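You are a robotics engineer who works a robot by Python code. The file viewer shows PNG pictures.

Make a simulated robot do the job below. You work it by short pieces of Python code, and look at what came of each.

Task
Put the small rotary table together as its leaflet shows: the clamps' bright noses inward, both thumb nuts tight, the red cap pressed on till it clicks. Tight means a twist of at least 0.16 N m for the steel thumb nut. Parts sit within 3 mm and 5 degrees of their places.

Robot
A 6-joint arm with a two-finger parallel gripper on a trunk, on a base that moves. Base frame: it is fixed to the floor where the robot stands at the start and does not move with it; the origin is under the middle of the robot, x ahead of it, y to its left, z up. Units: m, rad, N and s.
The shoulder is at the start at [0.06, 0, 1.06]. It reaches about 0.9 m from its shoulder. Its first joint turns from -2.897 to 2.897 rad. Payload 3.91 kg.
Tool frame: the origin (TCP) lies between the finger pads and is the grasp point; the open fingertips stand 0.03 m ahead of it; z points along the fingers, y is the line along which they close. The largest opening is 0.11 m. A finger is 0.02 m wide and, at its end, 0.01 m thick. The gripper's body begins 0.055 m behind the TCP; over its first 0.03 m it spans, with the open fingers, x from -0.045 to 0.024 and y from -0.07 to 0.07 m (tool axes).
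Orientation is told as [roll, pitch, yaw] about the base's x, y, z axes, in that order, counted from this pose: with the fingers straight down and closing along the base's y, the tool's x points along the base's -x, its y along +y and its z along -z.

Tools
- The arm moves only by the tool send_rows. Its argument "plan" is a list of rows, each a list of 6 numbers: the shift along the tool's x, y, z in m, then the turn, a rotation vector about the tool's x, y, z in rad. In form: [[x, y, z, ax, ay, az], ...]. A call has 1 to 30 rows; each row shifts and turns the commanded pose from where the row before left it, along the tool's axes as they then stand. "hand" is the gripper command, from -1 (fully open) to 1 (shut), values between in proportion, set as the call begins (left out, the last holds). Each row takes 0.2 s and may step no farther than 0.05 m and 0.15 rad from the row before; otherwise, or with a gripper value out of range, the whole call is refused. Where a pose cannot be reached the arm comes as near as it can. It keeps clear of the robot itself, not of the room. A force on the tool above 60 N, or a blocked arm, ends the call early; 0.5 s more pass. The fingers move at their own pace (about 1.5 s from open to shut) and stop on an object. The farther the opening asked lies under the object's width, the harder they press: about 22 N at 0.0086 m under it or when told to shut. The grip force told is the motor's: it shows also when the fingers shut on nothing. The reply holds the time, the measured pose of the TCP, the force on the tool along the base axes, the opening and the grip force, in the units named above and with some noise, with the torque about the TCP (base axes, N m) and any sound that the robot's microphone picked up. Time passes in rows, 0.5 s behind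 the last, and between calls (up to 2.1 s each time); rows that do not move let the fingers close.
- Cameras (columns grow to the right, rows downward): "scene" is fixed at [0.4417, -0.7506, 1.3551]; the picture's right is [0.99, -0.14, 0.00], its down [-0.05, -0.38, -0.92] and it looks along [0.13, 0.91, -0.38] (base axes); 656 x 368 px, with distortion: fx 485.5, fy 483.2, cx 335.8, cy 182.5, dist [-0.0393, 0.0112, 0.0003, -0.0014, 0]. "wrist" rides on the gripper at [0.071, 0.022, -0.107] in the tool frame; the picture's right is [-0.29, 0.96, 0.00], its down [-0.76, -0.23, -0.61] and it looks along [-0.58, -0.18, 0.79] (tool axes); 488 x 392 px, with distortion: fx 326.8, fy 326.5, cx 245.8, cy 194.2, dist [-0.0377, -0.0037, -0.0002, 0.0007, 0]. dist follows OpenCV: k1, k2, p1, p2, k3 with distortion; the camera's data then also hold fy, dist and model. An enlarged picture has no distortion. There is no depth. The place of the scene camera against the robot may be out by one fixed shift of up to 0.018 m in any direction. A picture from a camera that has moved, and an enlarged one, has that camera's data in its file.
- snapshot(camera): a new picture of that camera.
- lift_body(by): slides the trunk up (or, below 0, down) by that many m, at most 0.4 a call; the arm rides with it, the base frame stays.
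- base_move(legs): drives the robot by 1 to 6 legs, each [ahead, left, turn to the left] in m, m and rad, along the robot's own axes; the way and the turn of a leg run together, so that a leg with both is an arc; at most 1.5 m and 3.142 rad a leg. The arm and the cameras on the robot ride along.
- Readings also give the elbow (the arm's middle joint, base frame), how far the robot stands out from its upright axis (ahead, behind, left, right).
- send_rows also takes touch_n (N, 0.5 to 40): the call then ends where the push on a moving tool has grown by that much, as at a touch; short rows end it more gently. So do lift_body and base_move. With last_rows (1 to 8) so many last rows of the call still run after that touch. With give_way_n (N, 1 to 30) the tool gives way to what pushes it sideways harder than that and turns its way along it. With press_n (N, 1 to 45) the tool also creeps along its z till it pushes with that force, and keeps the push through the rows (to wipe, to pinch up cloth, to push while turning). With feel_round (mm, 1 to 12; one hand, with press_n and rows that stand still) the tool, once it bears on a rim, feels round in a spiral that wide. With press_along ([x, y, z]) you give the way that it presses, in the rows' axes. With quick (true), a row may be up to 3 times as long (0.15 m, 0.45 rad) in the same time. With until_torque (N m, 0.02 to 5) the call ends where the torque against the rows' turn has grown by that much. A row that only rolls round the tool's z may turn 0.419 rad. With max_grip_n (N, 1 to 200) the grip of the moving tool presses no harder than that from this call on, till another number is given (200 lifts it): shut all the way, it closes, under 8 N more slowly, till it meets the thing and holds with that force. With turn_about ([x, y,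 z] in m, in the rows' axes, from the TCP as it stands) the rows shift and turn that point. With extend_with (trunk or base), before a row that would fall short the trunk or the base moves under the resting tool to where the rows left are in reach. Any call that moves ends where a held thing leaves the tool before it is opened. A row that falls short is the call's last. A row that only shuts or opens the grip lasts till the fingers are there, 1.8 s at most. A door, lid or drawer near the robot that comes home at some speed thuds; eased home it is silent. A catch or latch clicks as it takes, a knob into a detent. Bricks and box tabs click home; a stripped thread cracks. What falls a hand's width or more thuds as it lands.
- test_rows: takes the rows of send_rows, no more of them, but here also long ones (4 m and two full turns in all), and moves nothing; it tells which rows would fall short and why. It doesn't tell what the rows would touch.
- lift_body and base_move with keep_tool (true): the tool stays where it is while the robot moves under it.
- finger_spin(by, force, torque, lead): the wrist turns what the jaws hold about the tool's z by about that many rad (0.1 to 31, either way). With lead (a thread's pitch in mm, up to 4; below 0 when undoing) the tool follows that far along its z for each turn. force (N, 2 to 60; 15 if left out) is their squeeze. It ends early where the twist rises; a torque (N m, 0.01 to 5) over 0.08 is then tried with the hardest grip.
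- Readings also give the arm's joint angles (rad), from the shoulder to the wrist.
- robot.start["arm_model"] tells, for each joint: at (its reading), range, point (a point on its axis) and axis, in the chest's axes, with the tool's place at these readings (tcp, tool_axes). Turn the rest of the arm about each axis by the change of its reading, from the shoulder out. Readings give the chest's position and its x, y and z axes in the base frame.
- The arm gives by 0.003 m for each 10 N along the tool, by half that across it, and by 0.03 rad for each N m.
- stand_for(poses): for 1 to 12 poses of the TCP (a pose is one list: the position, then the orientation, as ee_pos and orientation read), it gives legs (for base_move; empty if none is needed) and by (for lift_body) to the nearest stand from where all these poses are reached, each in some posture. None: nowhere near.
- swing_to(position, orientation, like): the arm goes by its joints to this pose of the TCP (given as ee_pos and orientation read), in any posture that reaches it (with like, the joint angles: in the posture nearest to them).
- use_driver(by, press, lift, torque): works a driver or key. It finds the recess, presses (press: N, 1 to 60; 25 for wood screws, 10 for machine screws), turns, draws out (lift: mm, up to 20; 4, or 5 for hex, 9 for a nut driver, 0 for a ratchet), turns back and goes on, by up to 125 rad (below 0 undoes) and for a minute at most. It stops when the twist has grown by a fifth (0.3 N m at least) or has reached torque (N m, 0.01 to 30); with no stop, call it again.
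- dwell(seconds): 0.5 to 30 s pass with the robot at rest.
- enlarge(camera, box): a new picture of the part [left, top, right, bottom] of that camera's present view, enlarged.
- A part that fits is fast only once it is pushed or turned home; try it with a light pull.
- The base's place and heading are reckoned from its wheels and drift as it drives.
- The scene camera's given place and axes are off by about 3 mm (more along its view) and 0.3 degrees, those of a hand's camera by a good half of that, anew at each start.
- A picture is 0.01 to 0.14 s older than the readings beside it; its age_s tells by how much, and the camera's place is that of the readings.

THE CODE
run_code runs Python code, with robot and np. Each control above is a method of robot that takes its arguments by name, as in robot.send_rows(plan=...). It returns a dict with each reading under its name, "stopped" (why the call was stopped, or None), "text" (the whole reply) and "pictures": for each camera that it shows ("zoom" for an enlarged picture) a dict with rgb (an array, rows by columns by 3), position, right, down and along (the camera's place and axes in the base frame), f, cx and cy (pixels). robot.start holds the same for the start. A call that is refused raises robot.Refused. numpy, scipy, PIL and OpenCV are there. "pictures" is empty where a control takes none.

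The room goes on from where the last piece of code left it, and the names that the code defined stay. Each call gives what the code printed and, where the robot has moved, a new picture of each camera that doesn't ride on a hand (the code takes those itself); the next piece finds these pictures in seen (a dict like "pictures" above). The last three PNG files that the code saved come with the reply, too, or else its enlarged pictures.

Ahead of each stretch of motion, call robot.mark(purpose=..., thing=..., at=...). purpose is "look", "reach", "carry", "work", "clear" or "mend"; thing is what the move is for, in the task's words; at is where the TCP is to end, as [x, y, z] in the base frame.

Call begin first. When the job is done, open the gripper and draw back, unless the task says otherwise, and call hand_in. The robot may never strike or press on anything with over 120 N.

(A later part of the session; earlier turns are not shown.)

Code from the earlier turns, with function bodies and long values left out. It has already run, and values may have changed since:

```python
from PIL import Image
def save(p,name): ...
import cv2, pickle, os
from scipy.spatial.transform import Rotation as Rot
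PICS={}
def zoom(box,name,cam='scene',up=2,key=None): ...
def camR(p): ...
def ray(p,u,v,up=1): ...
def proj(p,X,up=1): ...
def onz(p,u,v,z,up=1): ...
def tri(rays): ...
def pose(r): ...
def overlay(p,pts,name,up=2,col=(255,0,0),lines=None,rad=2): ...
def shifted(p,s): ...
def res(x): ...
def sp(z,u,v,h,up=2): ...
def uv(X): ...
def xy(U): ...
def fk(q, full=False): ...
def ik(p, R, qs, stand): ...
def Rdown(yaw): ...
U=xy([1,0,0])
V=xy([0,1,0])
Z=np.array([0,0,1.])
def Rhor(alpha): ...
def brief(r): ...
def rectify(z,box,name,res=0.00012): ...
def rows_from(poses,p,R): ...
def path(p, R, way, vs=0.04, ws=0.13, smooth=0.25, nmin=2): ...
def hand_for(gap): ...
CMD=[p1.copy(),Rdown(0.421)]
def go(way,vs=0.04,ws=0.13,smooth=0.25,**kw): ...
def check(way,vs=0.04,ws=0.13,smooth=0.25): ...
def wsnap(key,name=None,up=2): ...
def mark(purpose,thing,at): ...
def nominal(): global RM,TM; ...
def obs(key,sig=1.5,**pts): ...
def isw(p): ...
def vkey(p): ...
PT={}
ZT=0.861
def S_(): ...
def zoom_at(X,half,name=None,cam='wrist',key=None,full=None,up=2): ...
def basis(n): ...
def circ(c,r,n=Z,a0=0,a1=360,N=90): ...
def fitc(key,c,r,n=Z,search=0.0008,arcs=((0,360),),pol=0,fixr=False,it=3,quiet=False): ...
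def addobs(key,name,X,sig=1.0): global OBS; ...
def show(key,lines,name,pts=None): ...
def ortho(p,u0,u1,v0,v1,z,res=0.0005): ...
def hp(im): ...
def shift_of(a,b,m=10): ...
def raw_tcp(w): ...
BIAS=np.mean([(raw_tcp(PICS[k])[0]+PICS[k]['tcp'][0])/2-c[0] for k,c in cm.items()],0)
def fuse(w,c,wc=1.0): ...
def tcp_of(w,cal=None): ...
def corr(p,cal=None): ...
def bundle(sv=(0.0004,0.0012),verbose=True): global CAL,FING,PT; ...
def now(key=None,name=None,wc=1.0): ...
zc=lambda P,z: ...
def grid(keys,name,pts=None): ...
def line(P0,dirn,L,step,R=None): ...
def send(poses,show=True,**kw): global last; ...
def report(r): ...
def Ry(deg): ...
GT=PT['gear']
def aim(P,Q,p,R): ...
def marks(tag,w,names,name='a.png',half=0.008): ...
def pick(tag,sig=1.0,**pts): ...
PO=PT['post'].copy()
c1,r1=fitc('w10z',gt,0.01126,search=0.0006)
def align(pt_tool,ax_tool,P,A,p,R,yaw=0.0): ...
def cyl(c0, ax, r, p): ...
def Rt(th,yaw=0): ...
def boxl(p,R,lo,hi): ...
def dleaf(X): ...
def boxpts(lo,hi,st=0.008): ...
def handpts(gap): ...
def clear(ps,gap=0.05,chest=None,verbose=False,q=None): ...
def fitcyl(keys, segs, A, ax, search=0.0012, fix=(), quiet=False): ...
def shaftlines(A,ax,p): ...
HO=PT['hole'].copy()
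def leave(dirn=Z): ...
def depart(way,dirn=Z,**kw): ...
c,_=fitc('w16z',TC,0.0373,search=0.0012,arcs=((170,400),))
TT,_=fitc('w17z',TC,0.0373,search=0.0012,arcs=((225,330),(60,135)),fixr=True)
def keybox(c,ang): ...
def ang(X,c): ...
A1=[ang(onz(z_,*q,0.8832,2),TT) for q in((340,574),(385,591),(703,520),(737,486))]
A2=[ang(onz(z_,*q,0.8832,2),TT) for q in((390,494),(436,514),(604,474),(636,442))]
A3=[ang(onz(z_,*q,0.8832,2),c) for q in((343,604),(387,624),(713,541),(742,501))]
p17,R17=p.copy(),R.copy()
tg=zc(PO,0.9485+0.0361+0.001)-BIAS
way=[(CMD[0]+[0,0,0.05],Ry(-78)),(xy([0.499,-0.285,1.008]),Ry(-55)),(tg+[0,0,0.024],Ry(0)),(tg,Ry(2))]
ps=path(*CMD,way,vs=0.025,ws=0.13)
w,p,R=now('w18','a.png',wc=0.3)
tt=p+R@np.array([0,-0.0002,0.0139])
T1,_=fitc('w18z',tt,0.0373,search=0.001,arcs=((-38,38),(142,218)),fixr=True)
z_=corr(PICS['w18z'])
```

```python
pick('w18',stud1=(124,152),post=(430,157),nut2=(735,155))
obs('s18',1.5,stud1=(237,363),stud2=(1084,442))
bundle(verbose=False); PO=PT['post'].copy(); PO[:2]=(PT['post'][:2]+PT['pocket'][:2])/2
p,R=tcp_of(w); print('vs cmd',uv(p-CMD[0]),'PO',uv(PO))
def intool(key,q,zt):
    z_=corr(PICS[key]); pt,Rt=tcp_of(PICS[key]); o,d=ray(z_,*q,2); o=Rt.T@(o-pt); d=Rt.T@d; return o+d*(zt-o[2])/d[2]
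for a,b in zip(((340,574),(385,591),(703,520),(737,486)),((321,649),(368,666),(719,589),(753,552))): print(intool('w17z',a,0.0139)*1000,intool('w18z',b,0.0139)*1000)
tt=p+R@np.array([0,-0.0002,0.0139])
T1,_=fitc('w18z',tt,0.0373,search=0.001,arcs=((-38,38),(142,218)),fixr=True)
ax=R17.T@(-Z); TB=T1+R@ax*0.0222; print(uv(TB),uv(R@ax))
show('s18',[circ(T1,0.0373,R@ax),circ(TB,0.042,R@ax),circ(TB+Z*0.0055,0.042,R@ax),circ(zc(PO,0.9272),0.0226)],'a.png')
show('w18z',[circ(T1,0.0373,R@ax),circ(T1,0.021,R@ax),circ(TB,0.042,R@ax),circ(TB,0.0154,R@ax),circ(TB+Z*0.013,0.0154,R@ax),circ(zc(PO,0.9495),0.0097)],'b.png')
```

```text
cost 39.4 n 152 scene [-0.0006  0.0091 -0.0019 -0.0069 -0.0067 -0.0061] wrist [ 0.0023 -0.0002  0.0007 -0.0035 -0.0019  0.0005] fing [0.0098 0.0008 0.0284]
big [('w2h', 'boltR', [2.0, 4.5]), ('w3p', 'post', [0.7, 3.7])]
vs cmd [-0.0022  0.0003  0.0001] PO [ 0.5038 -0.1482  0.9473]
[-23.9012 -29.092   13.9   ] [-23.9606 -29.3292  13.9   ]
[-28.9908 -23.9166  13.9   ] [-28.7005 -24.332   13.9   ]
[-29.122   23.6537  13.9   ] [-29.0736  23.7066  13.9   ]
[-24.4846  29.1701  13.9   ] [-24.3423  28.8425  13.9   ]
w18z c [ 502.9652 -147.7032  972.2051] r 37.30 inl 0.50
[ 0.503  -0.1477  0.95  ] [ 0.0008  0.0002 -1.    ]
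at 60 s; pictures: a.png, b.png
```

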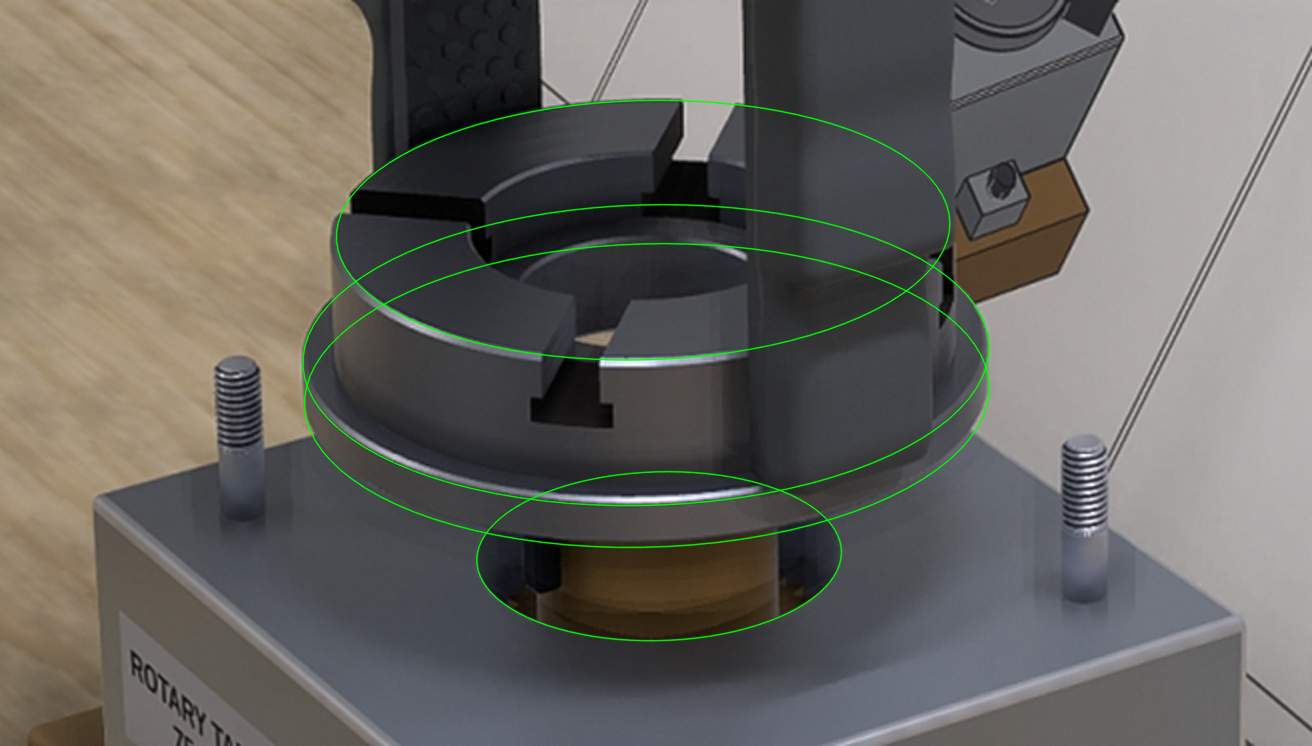

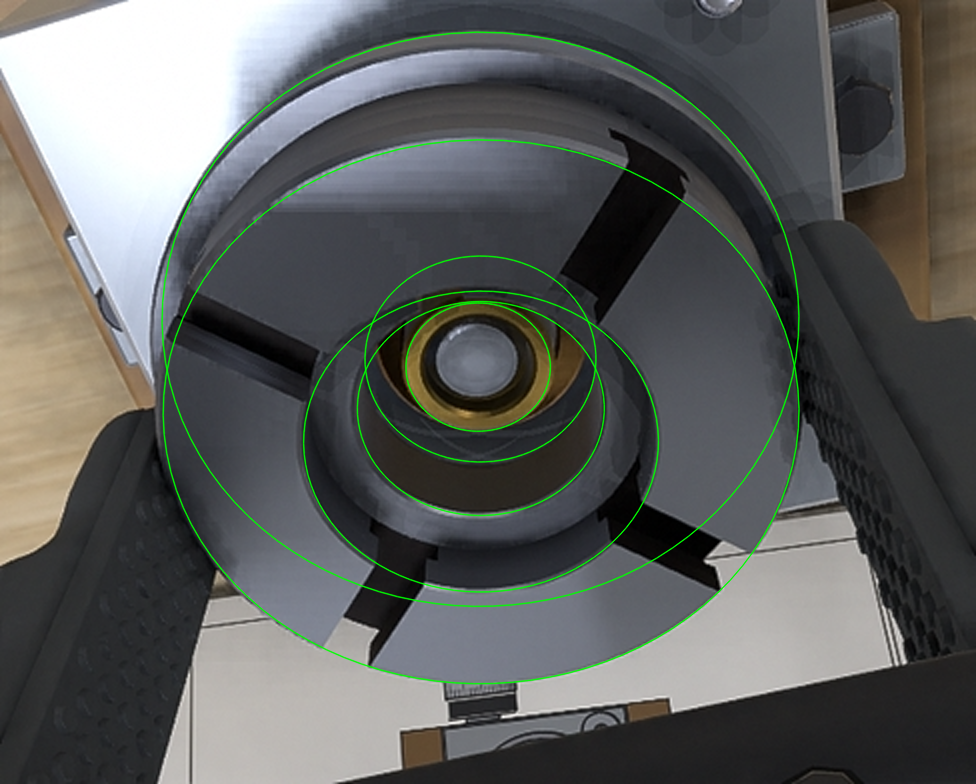

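```python
P0=CMD[0]+xy([0.0009,-0.0001,-0.003]); Q0=Rot.from_euler('z',np.radians(0.4)).as_matrix()@CMD[1]
ps=[(P0,Q0)]+line(P0,-Z,0.024,0.004,Q0)
r=send(ps,touch_n=9)
zoom_at(PO-Z*0.005,0.045,'c.png',cam='scene',key='s19');
```

```text
t: 61.8; orientation: [-0.001, -0.001, 0.472]; wrist_force: [-0.5, 0.2, -4.7]; torque: [0.01, -0.01, -0.01]; finger_gap: 0.0759; grasp_force: 22.5; joint angles: [-0.564, 0.515, 0.0, 1.691, 0.0, 0.934, 0.513]; stopped in row 7: the force on the tool changed by as much as was asked; the commanded pose now lies on the row's line, as far along as the tool got | uv [ 0.5047 -0.1472  0.9619] | chest z 1.0597
at 62 s; pictures: scene, c.png
```

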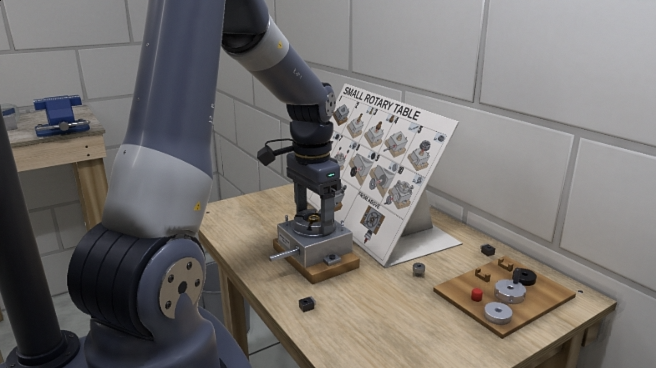

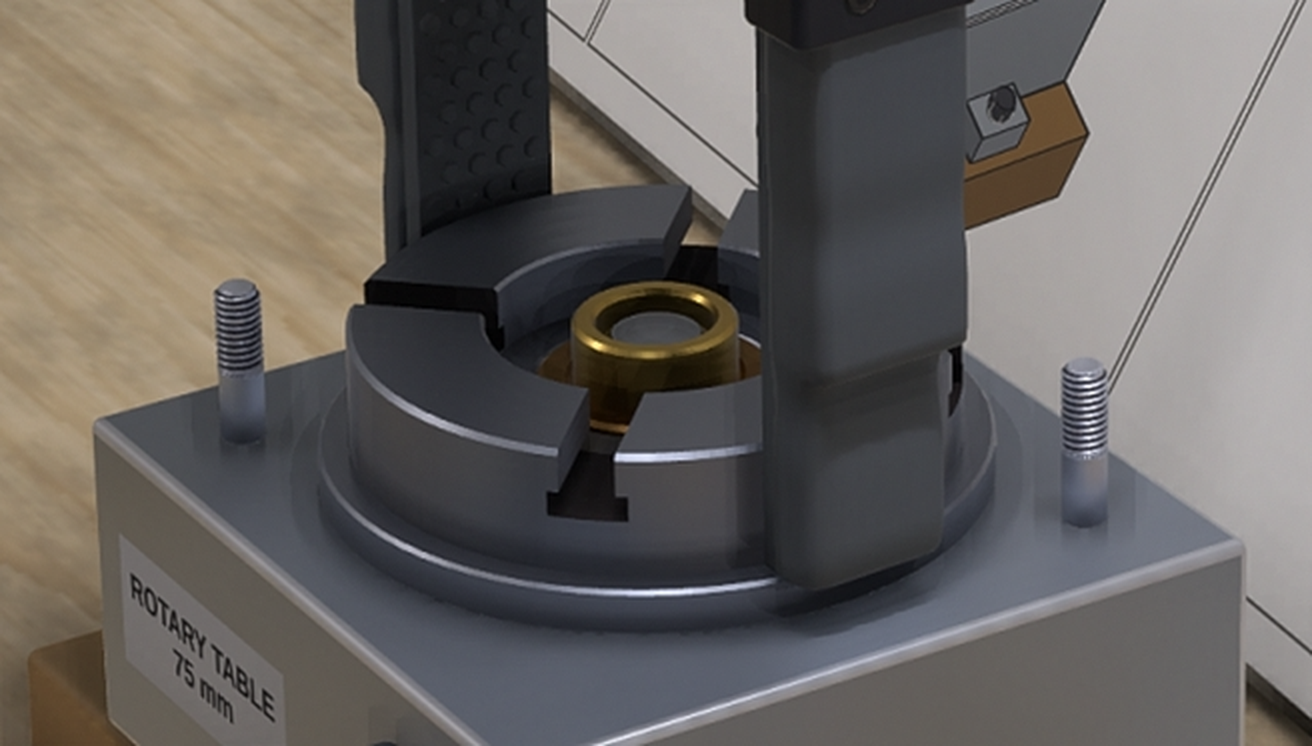

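```python
def orth(key,c,half,res=0.00008):
    k=uv(c); n=int(2*half/res); return ortho(corr(PICS[key]),k[0]-half,k[0]+half+1e-6,k[1]-half,k[1]+half+1e-6,k[2],res)[:n,:n]
CA=PT['clampA']; CB=PT['clampB']
Image.fromarray(np.hstack([orth('w2c',CA,0.018),orth('w16c',CA,0.018),orth('z3',CA,0.018)])).save('a.png')
Image.fromarray((255*(np.hstack([orth('z4',CB,0.018),orth('w10cb',CB,0.018),orth('w12cb',CB,0.018)])/255.)**0.7).astype(np.uint8)).save('b.png')
```

```text
at 62 s; pictures: a.png, b.png
```

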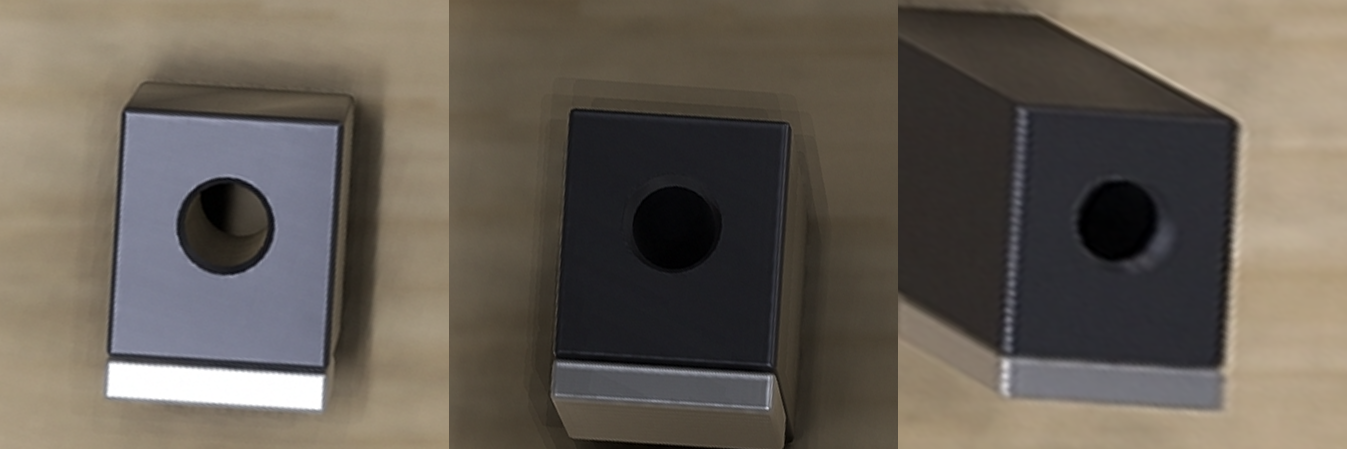

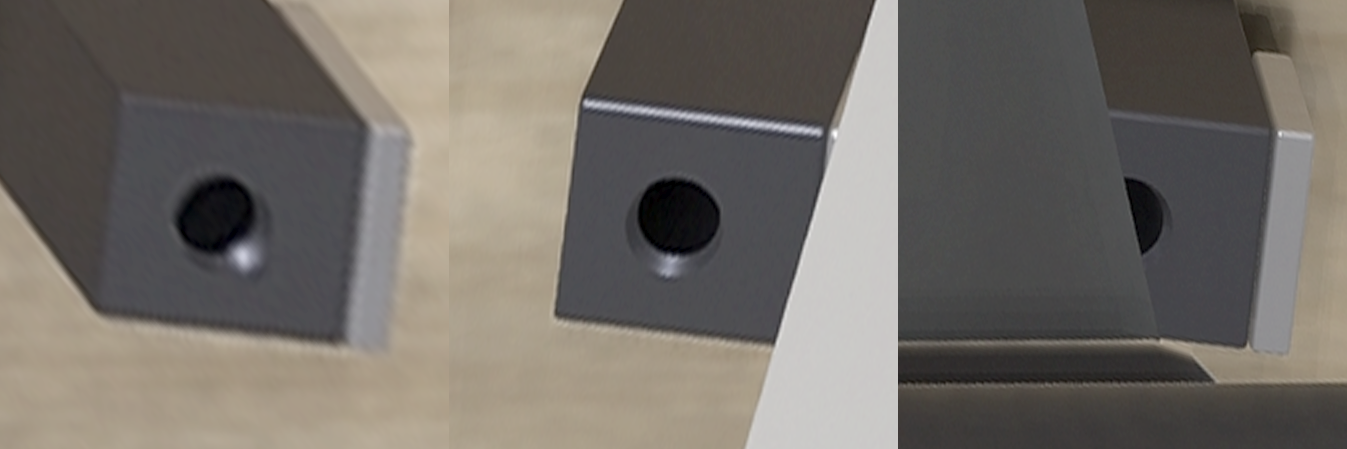

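```python
mark('clear','slotted table',CMD[0]+[0,0,0.04])
YA=-3.4; nA=xy([np.cos(np.radians(YA)),np.sin(np.radians(YA)),0]); GA=CA-0.0015*nA
way=[(CMD[0]+[0,0,0.036],CMD[1]),(xy([0.45,-0.23,1.0]),Ry(-1)),(zc(GA,0.965),Ry(YA)),(zc(GA,0.945),Ry(YA))]
ps=depart(way,vs=0.03); print(np.array([uv(q[0]) for q in ps]))
mark('reach','first clamp',zc(GA,0.892))
r=send(ps,hand=hand_for(0.092))
w,p,R=now('w20','a.png'); zoom_at(CA,0.025,'b.png',key='w20c',full=w); zoom_at(PO-Z*0.01,0.05,'c.png',cam='scene',key='s20');
c,_=fitc('w20c',CA,0.0039,search=0.001,pol=1)
```

```text
[[ 0.5055 -0.1482  0.9625]
 [ 0.5055 -0.1482  0.9627]
 [ 0.5055 -0.1482  0.9709]
 [ 0.5018 -0.1537  0.988 ]
 [ 0.492  -0.1681  0.998 ]
 [ 0.4772 -0.19    0.9992]
 [ 0.4619 -0.2123  0.9991]
 [ 0.4465 -0.233   0.9942]
 [ 0.431  -0.2518  0.9839]
 [ 0.4174 -0.2674  0.9689]
 [ 0.4086 -0.2775  0.9532]
 [ 0.4086 -0.2775  0.945 ]]
t: 64.8; orientation: [0.0, 0.0, 0.371]; wrist_force: [0.0, 0.5, 0.2]; torque: [-0.04, 0.02, 0.0]; finger_gap: 0.0919; grasp_force: 0.0; joint angles: [-0.337, 0.244, 0.0, 2.164, 0.002, 0.731, 0.384] | uv [ 0.407  -0.278   0.9446] | chest z 1.0597
tcp uv [ 0.4069 -0.2777  0.9451] vs cmd mm [-1.7008 -0.1586  0.0679] rot mrad [ 0.8913 -0.5791  2.2374]
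w20c c [ 410.0895 -277.9709  875.3285] r 3.90 inl 1.00
at 65 s; pictures: scene, a.png, b.png, c.png
```

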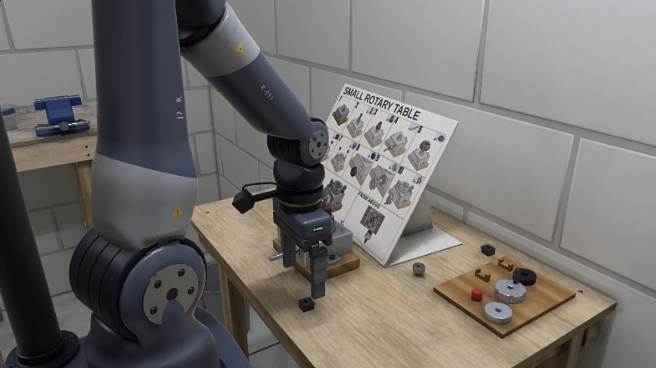

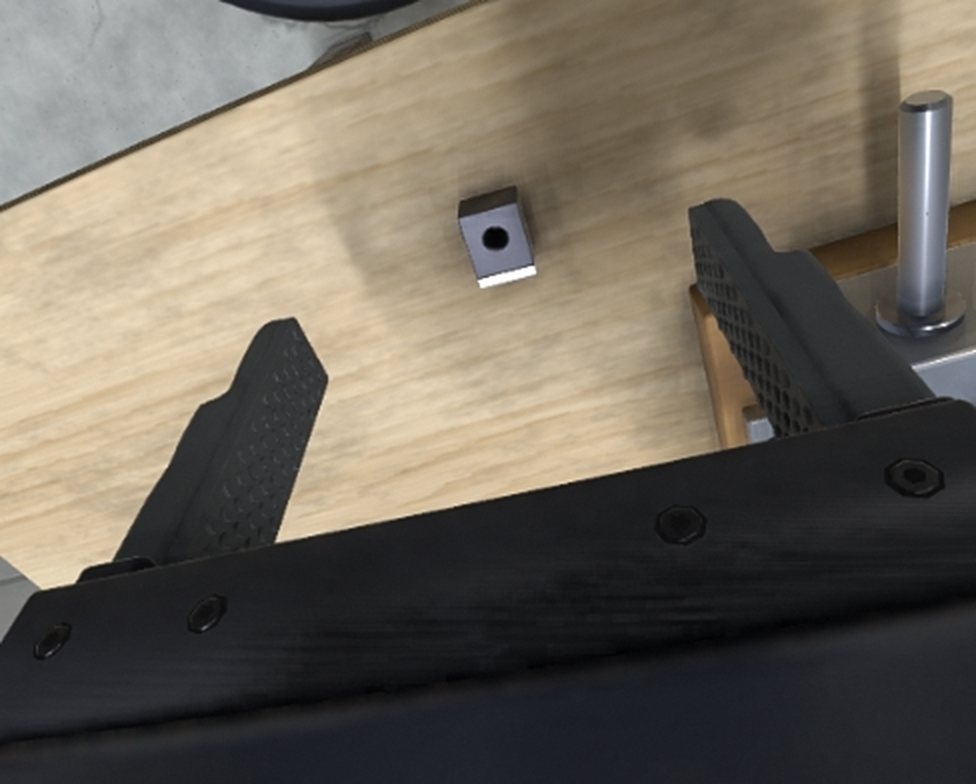

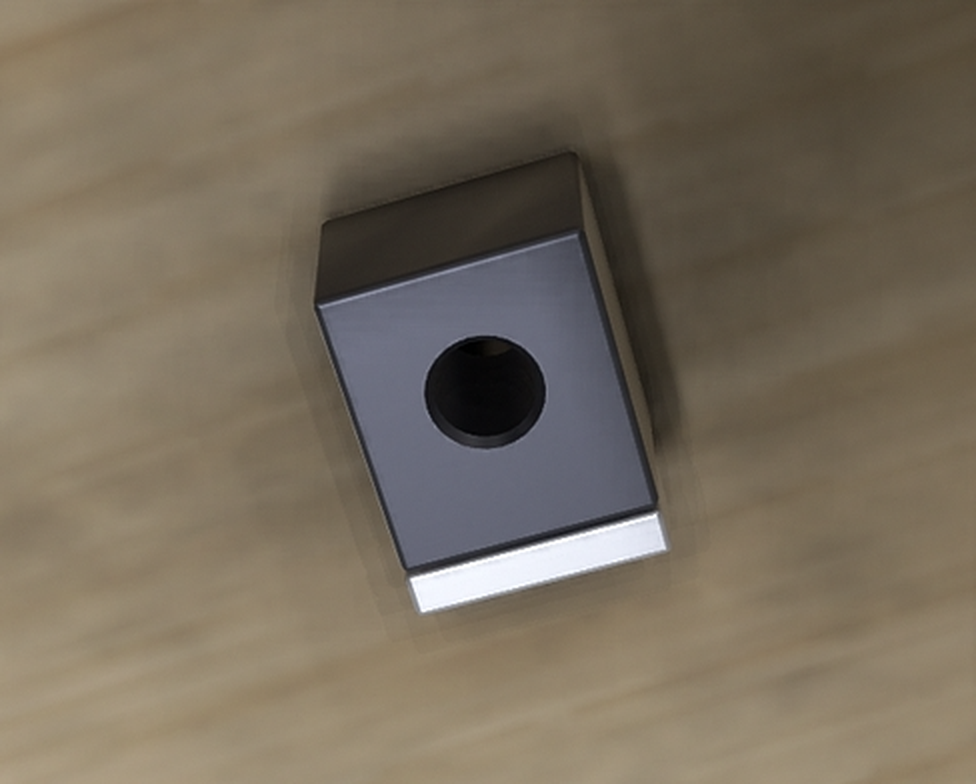

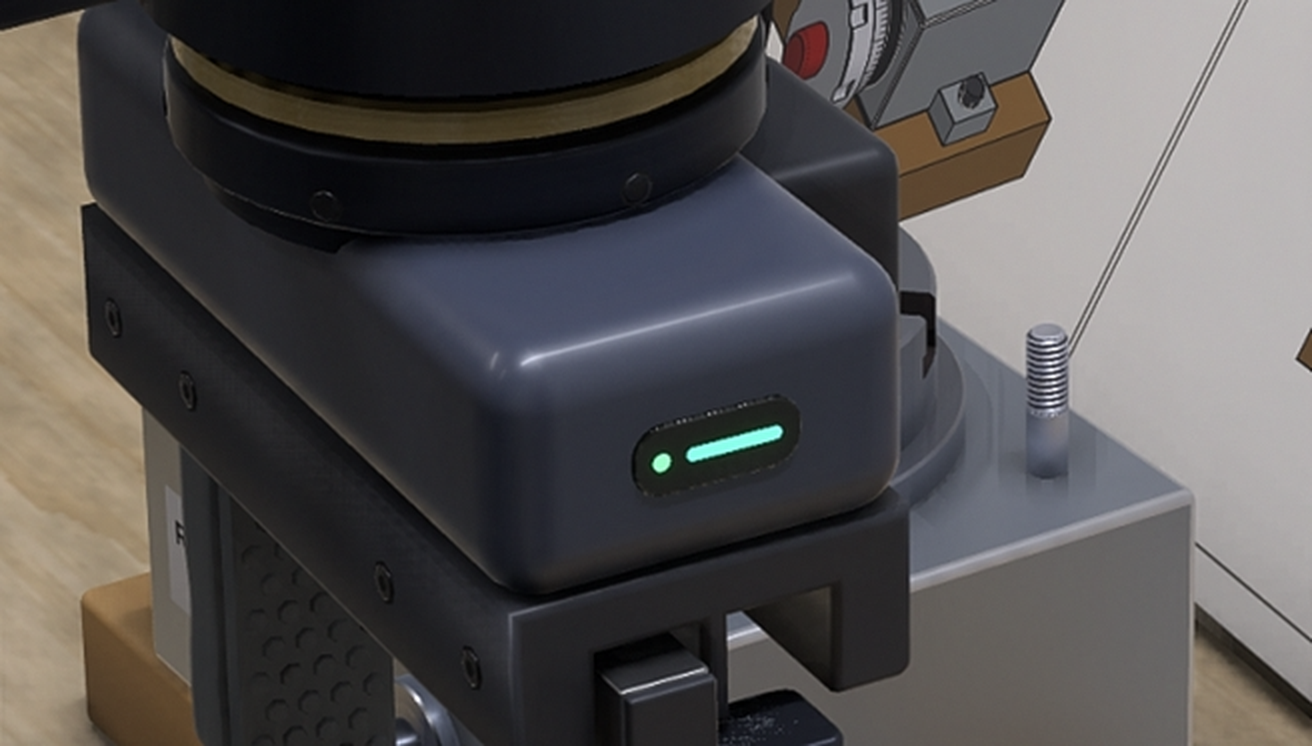

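```python
zoom_at(HO-U*0.03,0.04,None,key='w20sh',full=w); addobs('w20c','clampA',c,1.5)
TIP=FING[2]
r=go([(aim(zc(c-0.0015*nA,ZT+0.003+TIP),CMD[1],p,R)[0],CMD[1])],vs=0.015,hand=hand_for(0.032))
r=send([tuple(CMD)],hand=1.0)
w,p,R=now('w21'); zoom_at(CA,0.025,'b.png',key='w21c',full=w)
c,_=fitc('w21c',CA,0.0039,search=0.001,pol=1); HA=R.T@(c-p); print(HA); pA,RA=p.copy(),R.copy()
```

```text
t: 66.3; orientation: [0.0, 0.0, 0.367]; wrist_force: [-1.4, -0.2, -0.5]; torque: [0.0, 0.01, -0.01]; finger_gap: 0.0316; grasp_force: 0.0; joint angles: [-0.335, 0.422, 0.0, 2.197, -0.002, 0.522, 0.391] | uv [ 0.4087 -0.2767  0.8938] | chest z 1.0597
t: 67.1; orientation: [-0.001, 0.0, 0.367]; wrist_force: [-0.4, 0.1, 0.5]; mean force: [-0.07, -0.23, 0.02]; torque: [-0.01, 0.02, 0.02]; finger_gap: 0.0175; grasp_force: 21.9; joint angles: [-0.337, 0.424, 0.0, 2.196, -0.002, 0.522, 0.394] | uv [ 0.4105 -0.2763  0.8929] | chest z 1.0597
tcp uv [ 0.4094 -0.2772  0.8928] vs cmd mm [-0.928   0.5633  0.456 ] rot mrad [-0.4463 -0.5214 -2.5516]
w21c c [ 410.4999 -277.2596  875.3285] r 3.91 inl 0.76
[-0.0011 -0.      0.0174]
at 67 s; pictures: scene, b.png
```

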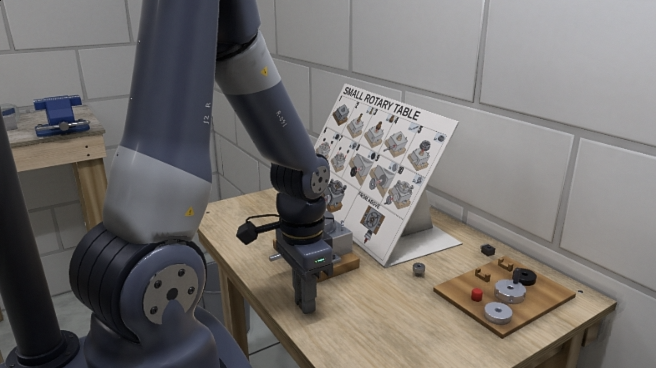

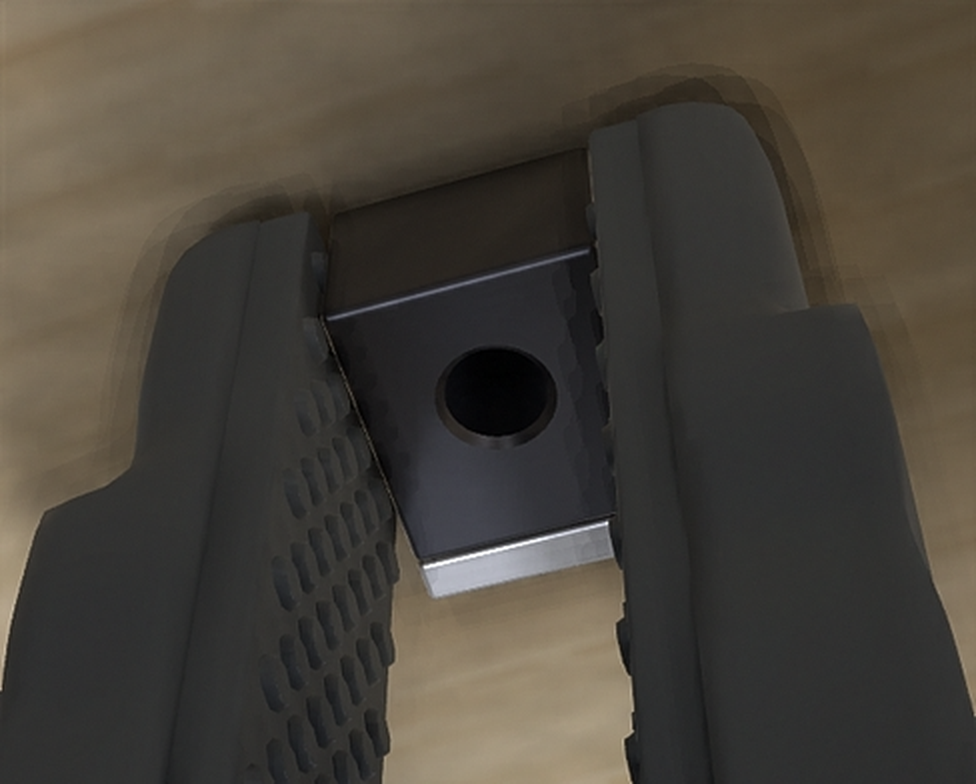

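```python
BIAS=xy([-0.001,0.0001,-0.0002])
S1=PT['stud1'].copy(); S2=PT['stud2'].copy(); Q=Ry(-45)
tg=S1+Z*0.005-Q@(HA+[0,0,0.0143])-BIAS
mark('carry','first clamp',zc(tg,0.959))
way=[(CMD[0]+[0,0,0.05],Ry(-5)),(xy([0.425,-0.22,0.995]),Ry(-18)),(tg+[0,0,0.016],Ry(-44)),(tg,Q)]
ps=path(*CMD,way,vs=0.028); print(np.array([uv(q[0]) for q in ps]))
r=send(ps)
w,p,R=now('w22','a.png'); zoom_at(S1,0.03,'b.png',key='w22z',full=w); zoom_at(S1+Z*0.003,0.03,'c.png',cam='scene',key='s22');
```

```text
[[ 0.4103 -0.2777  0.9015]
 [ 0.4107 -0.2763  0.9262]
 [ 0.4131 -0.2667  0.9495]
 [ 0.4177 -0.2486  0.9689]
 [ 0.4234 -0.2277  0.9854]
 [ 0.4309 -0.2044  0.9947]
 [ 0.4403 -0.1788  0.9972]
 [ 0.4499 -0.1528  0.9986]
 [ 0.4591 -0.128   0.9987]
 [ 0.4659 -0.1096  0.9939]
 [ 0.466  -0.1094  0.985 ]]
t: 69.7; orientation: [-0.002, 0.001, -0.353]; wrist_force: [-0.3, -0.4, 0.1]; torque: [-0.03, -0.03, 0.03]; finger_gap: 0.0175; grasp_force: 22.2; joint angles: [-0.7, 0.454, 0.0, 1.696, 0.0, 0.99, 1.475] | uv [ 0.4647 -0.1077  0.9847] | chest z 1.0597
tcp uv [ 0.4648 -0.1082  0.9851] vs cmd mm [-1.2714  1.1635  0.0923] rot mrad [-0.4438  0.2339  4.3279]
at 70 s; pictures: scene, a.png, b.png, c.png
```

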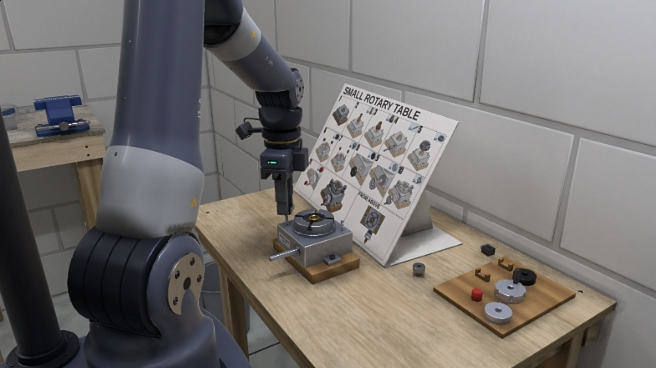

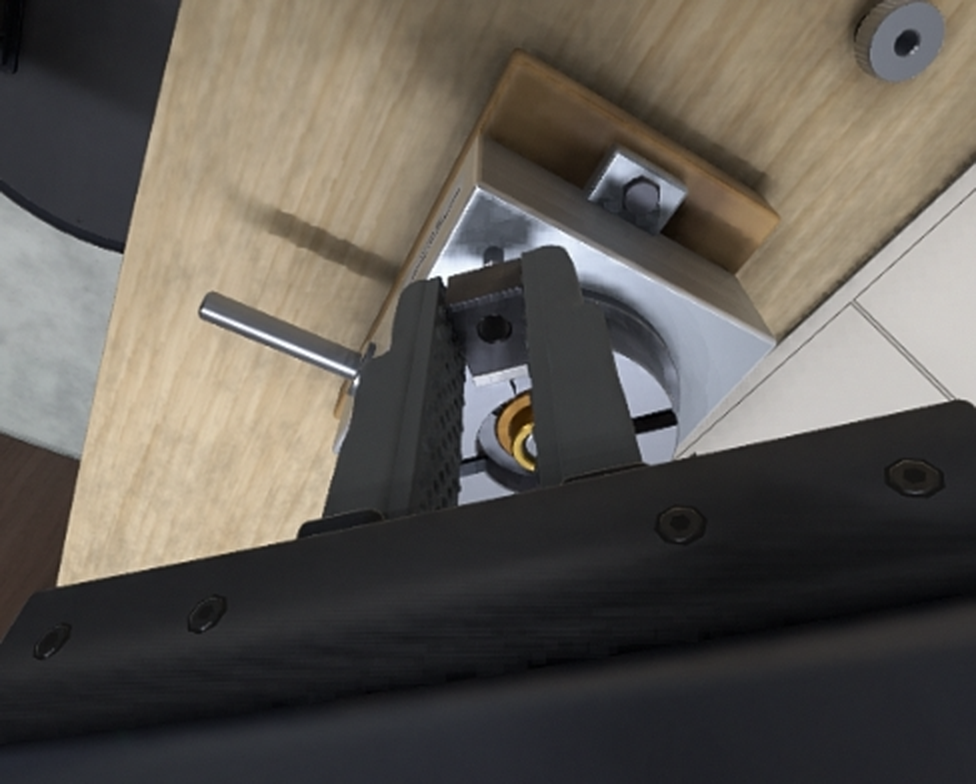

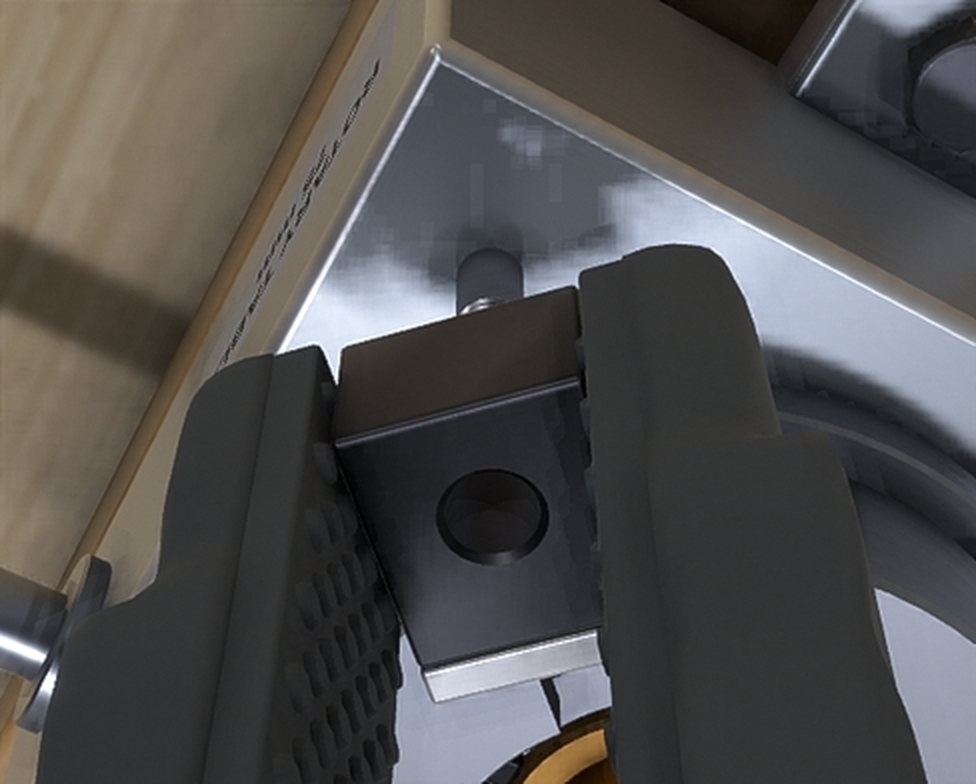

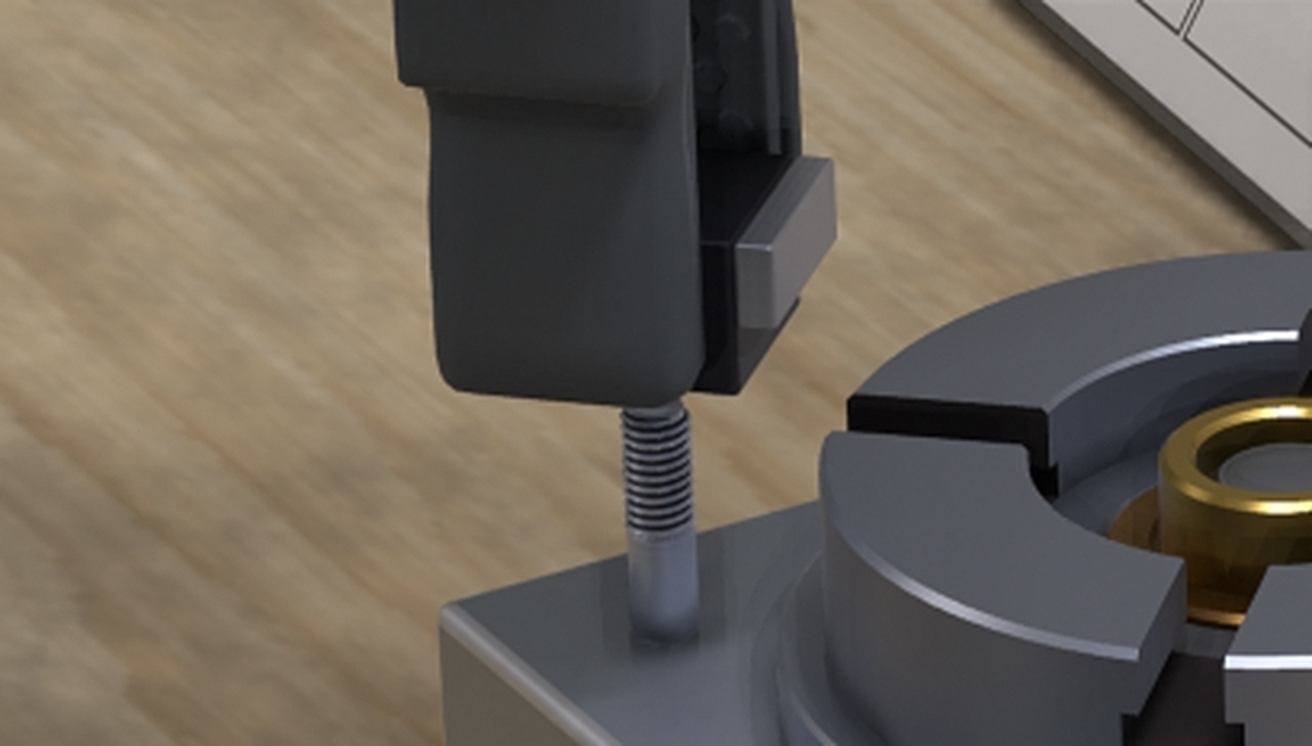

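```python
marks('w22',w,['nut2','post'],half=0.009)
HT=PT['pocket'][2]
cb,rb=fitc('w22z',zc(S1,HT),0.0028,search=0.0009,arcs=((35,215),),fixr=True); print(uv(zc(S1,HT)))
c,_=fitc('w22z',p+R@HA,0.0039,search=0.0006); print(R.T@(c-p))
def clamplines(c,R):
    return boxl(c,R,(-0.011,-0.009,0),(0.0088,0.009,0.0143))+boxl(c,R,(-0.0143,-0.009,0),(-0.011,0.009,0.0075))
def studlines(Sx,p): return cyl((zc(Sx,HT),Sx),Z,0.0028,p)
show('s22',clamplines(c,R)+studlines(S1,corr(PICS['s22'])),'b.png'); show('w22z',clamplines(c,R)+studlines(S1,corr(PICS['w22z'])),'c.png')
zoom_at(HO-U*0.03,0.04,None,key='w22sh',full=w);
```

```text
w22z c [ 466.1079 -110.2295  927.3671] r 2.80 inl 0.95
[ 0.4658 -0.1101  0.9274]
w22z c [ 465.5635 -109.0124  967.65  ] r 3.91 inl 0.99
[-0.0011 -0.      0.0174]
at 70 s; pictures: a.png, b.png, c.png
```

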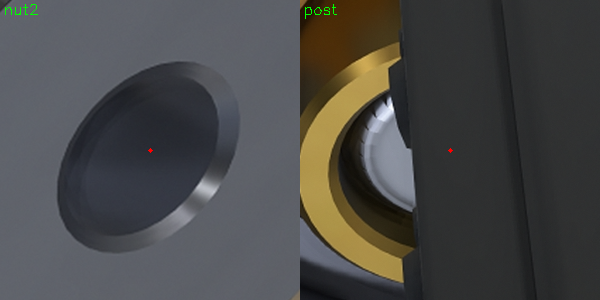

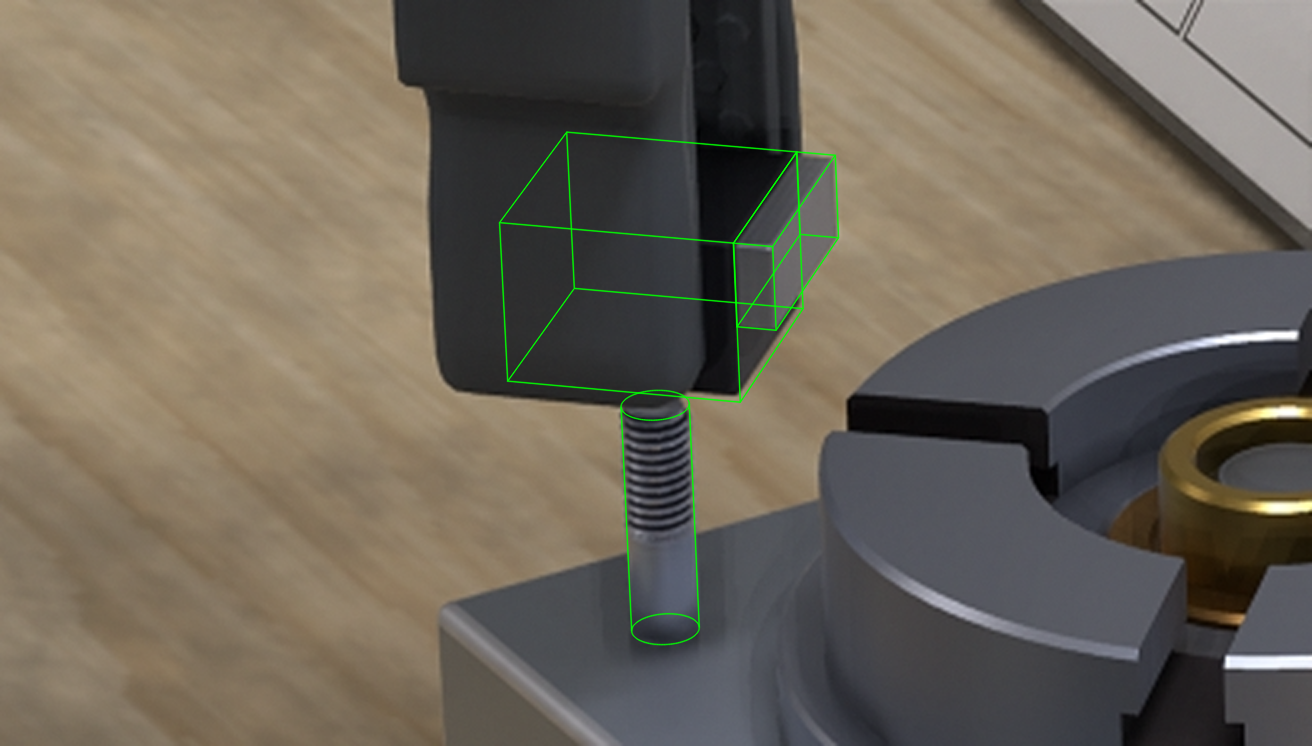

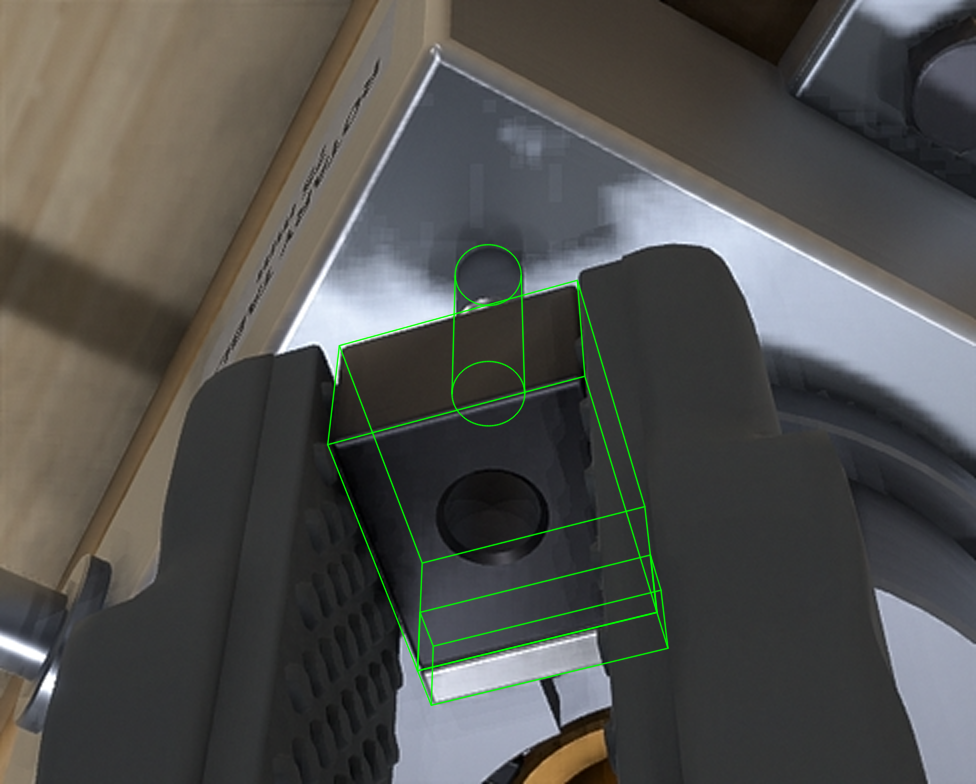

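```python
d=(cb+zc(S1,HT))/2-c; d[2]=-0.002; P0=CMD[0]+d
ps=[(P0,CMD[1])]+line(P0,-Z,0.028,0.004)
r=send(ps,touch_n=5)
zoom_at(S1-Z*0.005,0.03,'c.png',cam='scene',key='s23');
```

```text
t: 72.1; orientation: [0.0, 0.0, -0.352]; wrist_force: [0.6, 0.4, -0.3]; torque: [0.02, -0.02, 0.02]; finger_gap: 0.0175; grasp_force: 21.9; joint angles: [-0.696, 0.503, 0.0, 1.726, 0.0, 0.913, 1.471]; stopped in row 8: the force on the tool changed by as much as was asked; the commanded pose now lies on the row's line, as far along as the tool got | uv [ 0.4644 -0.1091  0.959 ] | chest z 1.0597
at 72 s; pictures: scene, c.png
```

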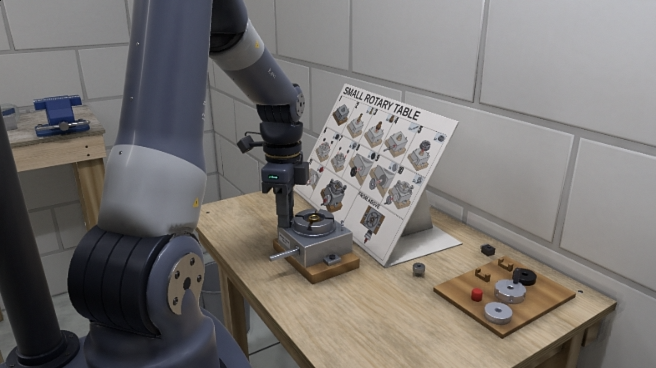

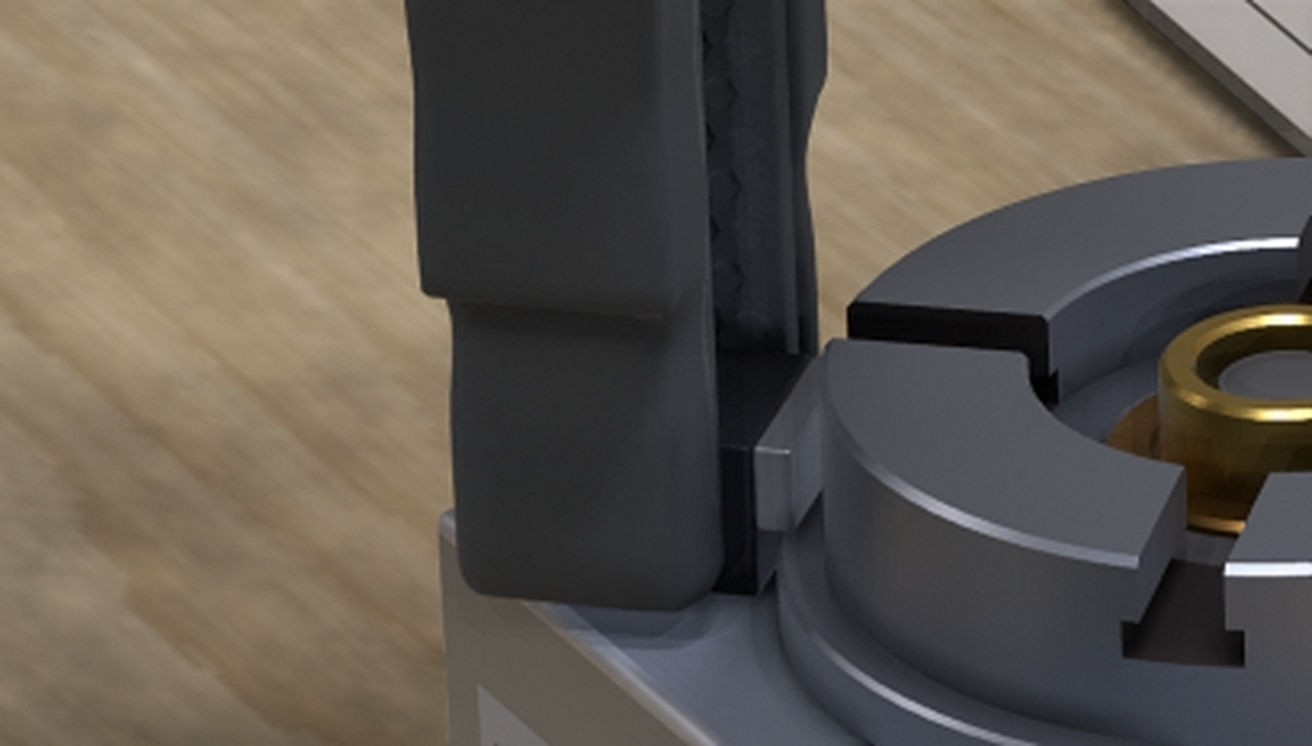

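```python
w1c=corr(PICS['w1'])
print('wall foot',uv(onz(w1c,228,292,0,2)),uv(onz(w1c,400,243,0,2)),uv(onz(w1c,590,188,0,2)))
z_=corr(PICS['w10cb']); print('table back edge',uv(onz(z_,0,557,ZT,2)),uv(onz(z_,240,607,ZT,2)))
a=zoom([500,215,656,345],'a.png',key='swall')
def wallimg(p,u,res=0.001):
    gz,gv=np.meshgrid(np.arange(1.0,0.3,-res),np.arange(-0.3,-1.0,-res),indexing='ij')
    X=u*U+gv.reshape(-1,1)*V+gz.reshape(-1,1)*Z; q=proj(p,X).astype(np.float32)
    return cv2.remap(p['rgb'],q[:,0].reshape(gz.shape),q[:,1].reshape(gz.shape),cv2.INTER_CUBIC)
Image.fromarray(np.hstack([wallimg(corr(PICS[k]),0.865,0.0015) for k in('w1','w12','s0')])).save('b.png')
```

```text
wall foot [ 0.856  -1.3988  0.    ] [ 0.8618 -0.968   0.    ] [ 0.8632 -0.5401  0.    ]
table back edge [ 0.8566 -0.3569  0.861 ] [ 0.8562 -0.3318  0.861 ]
at 72 s; pictures: a.png, b.png
```

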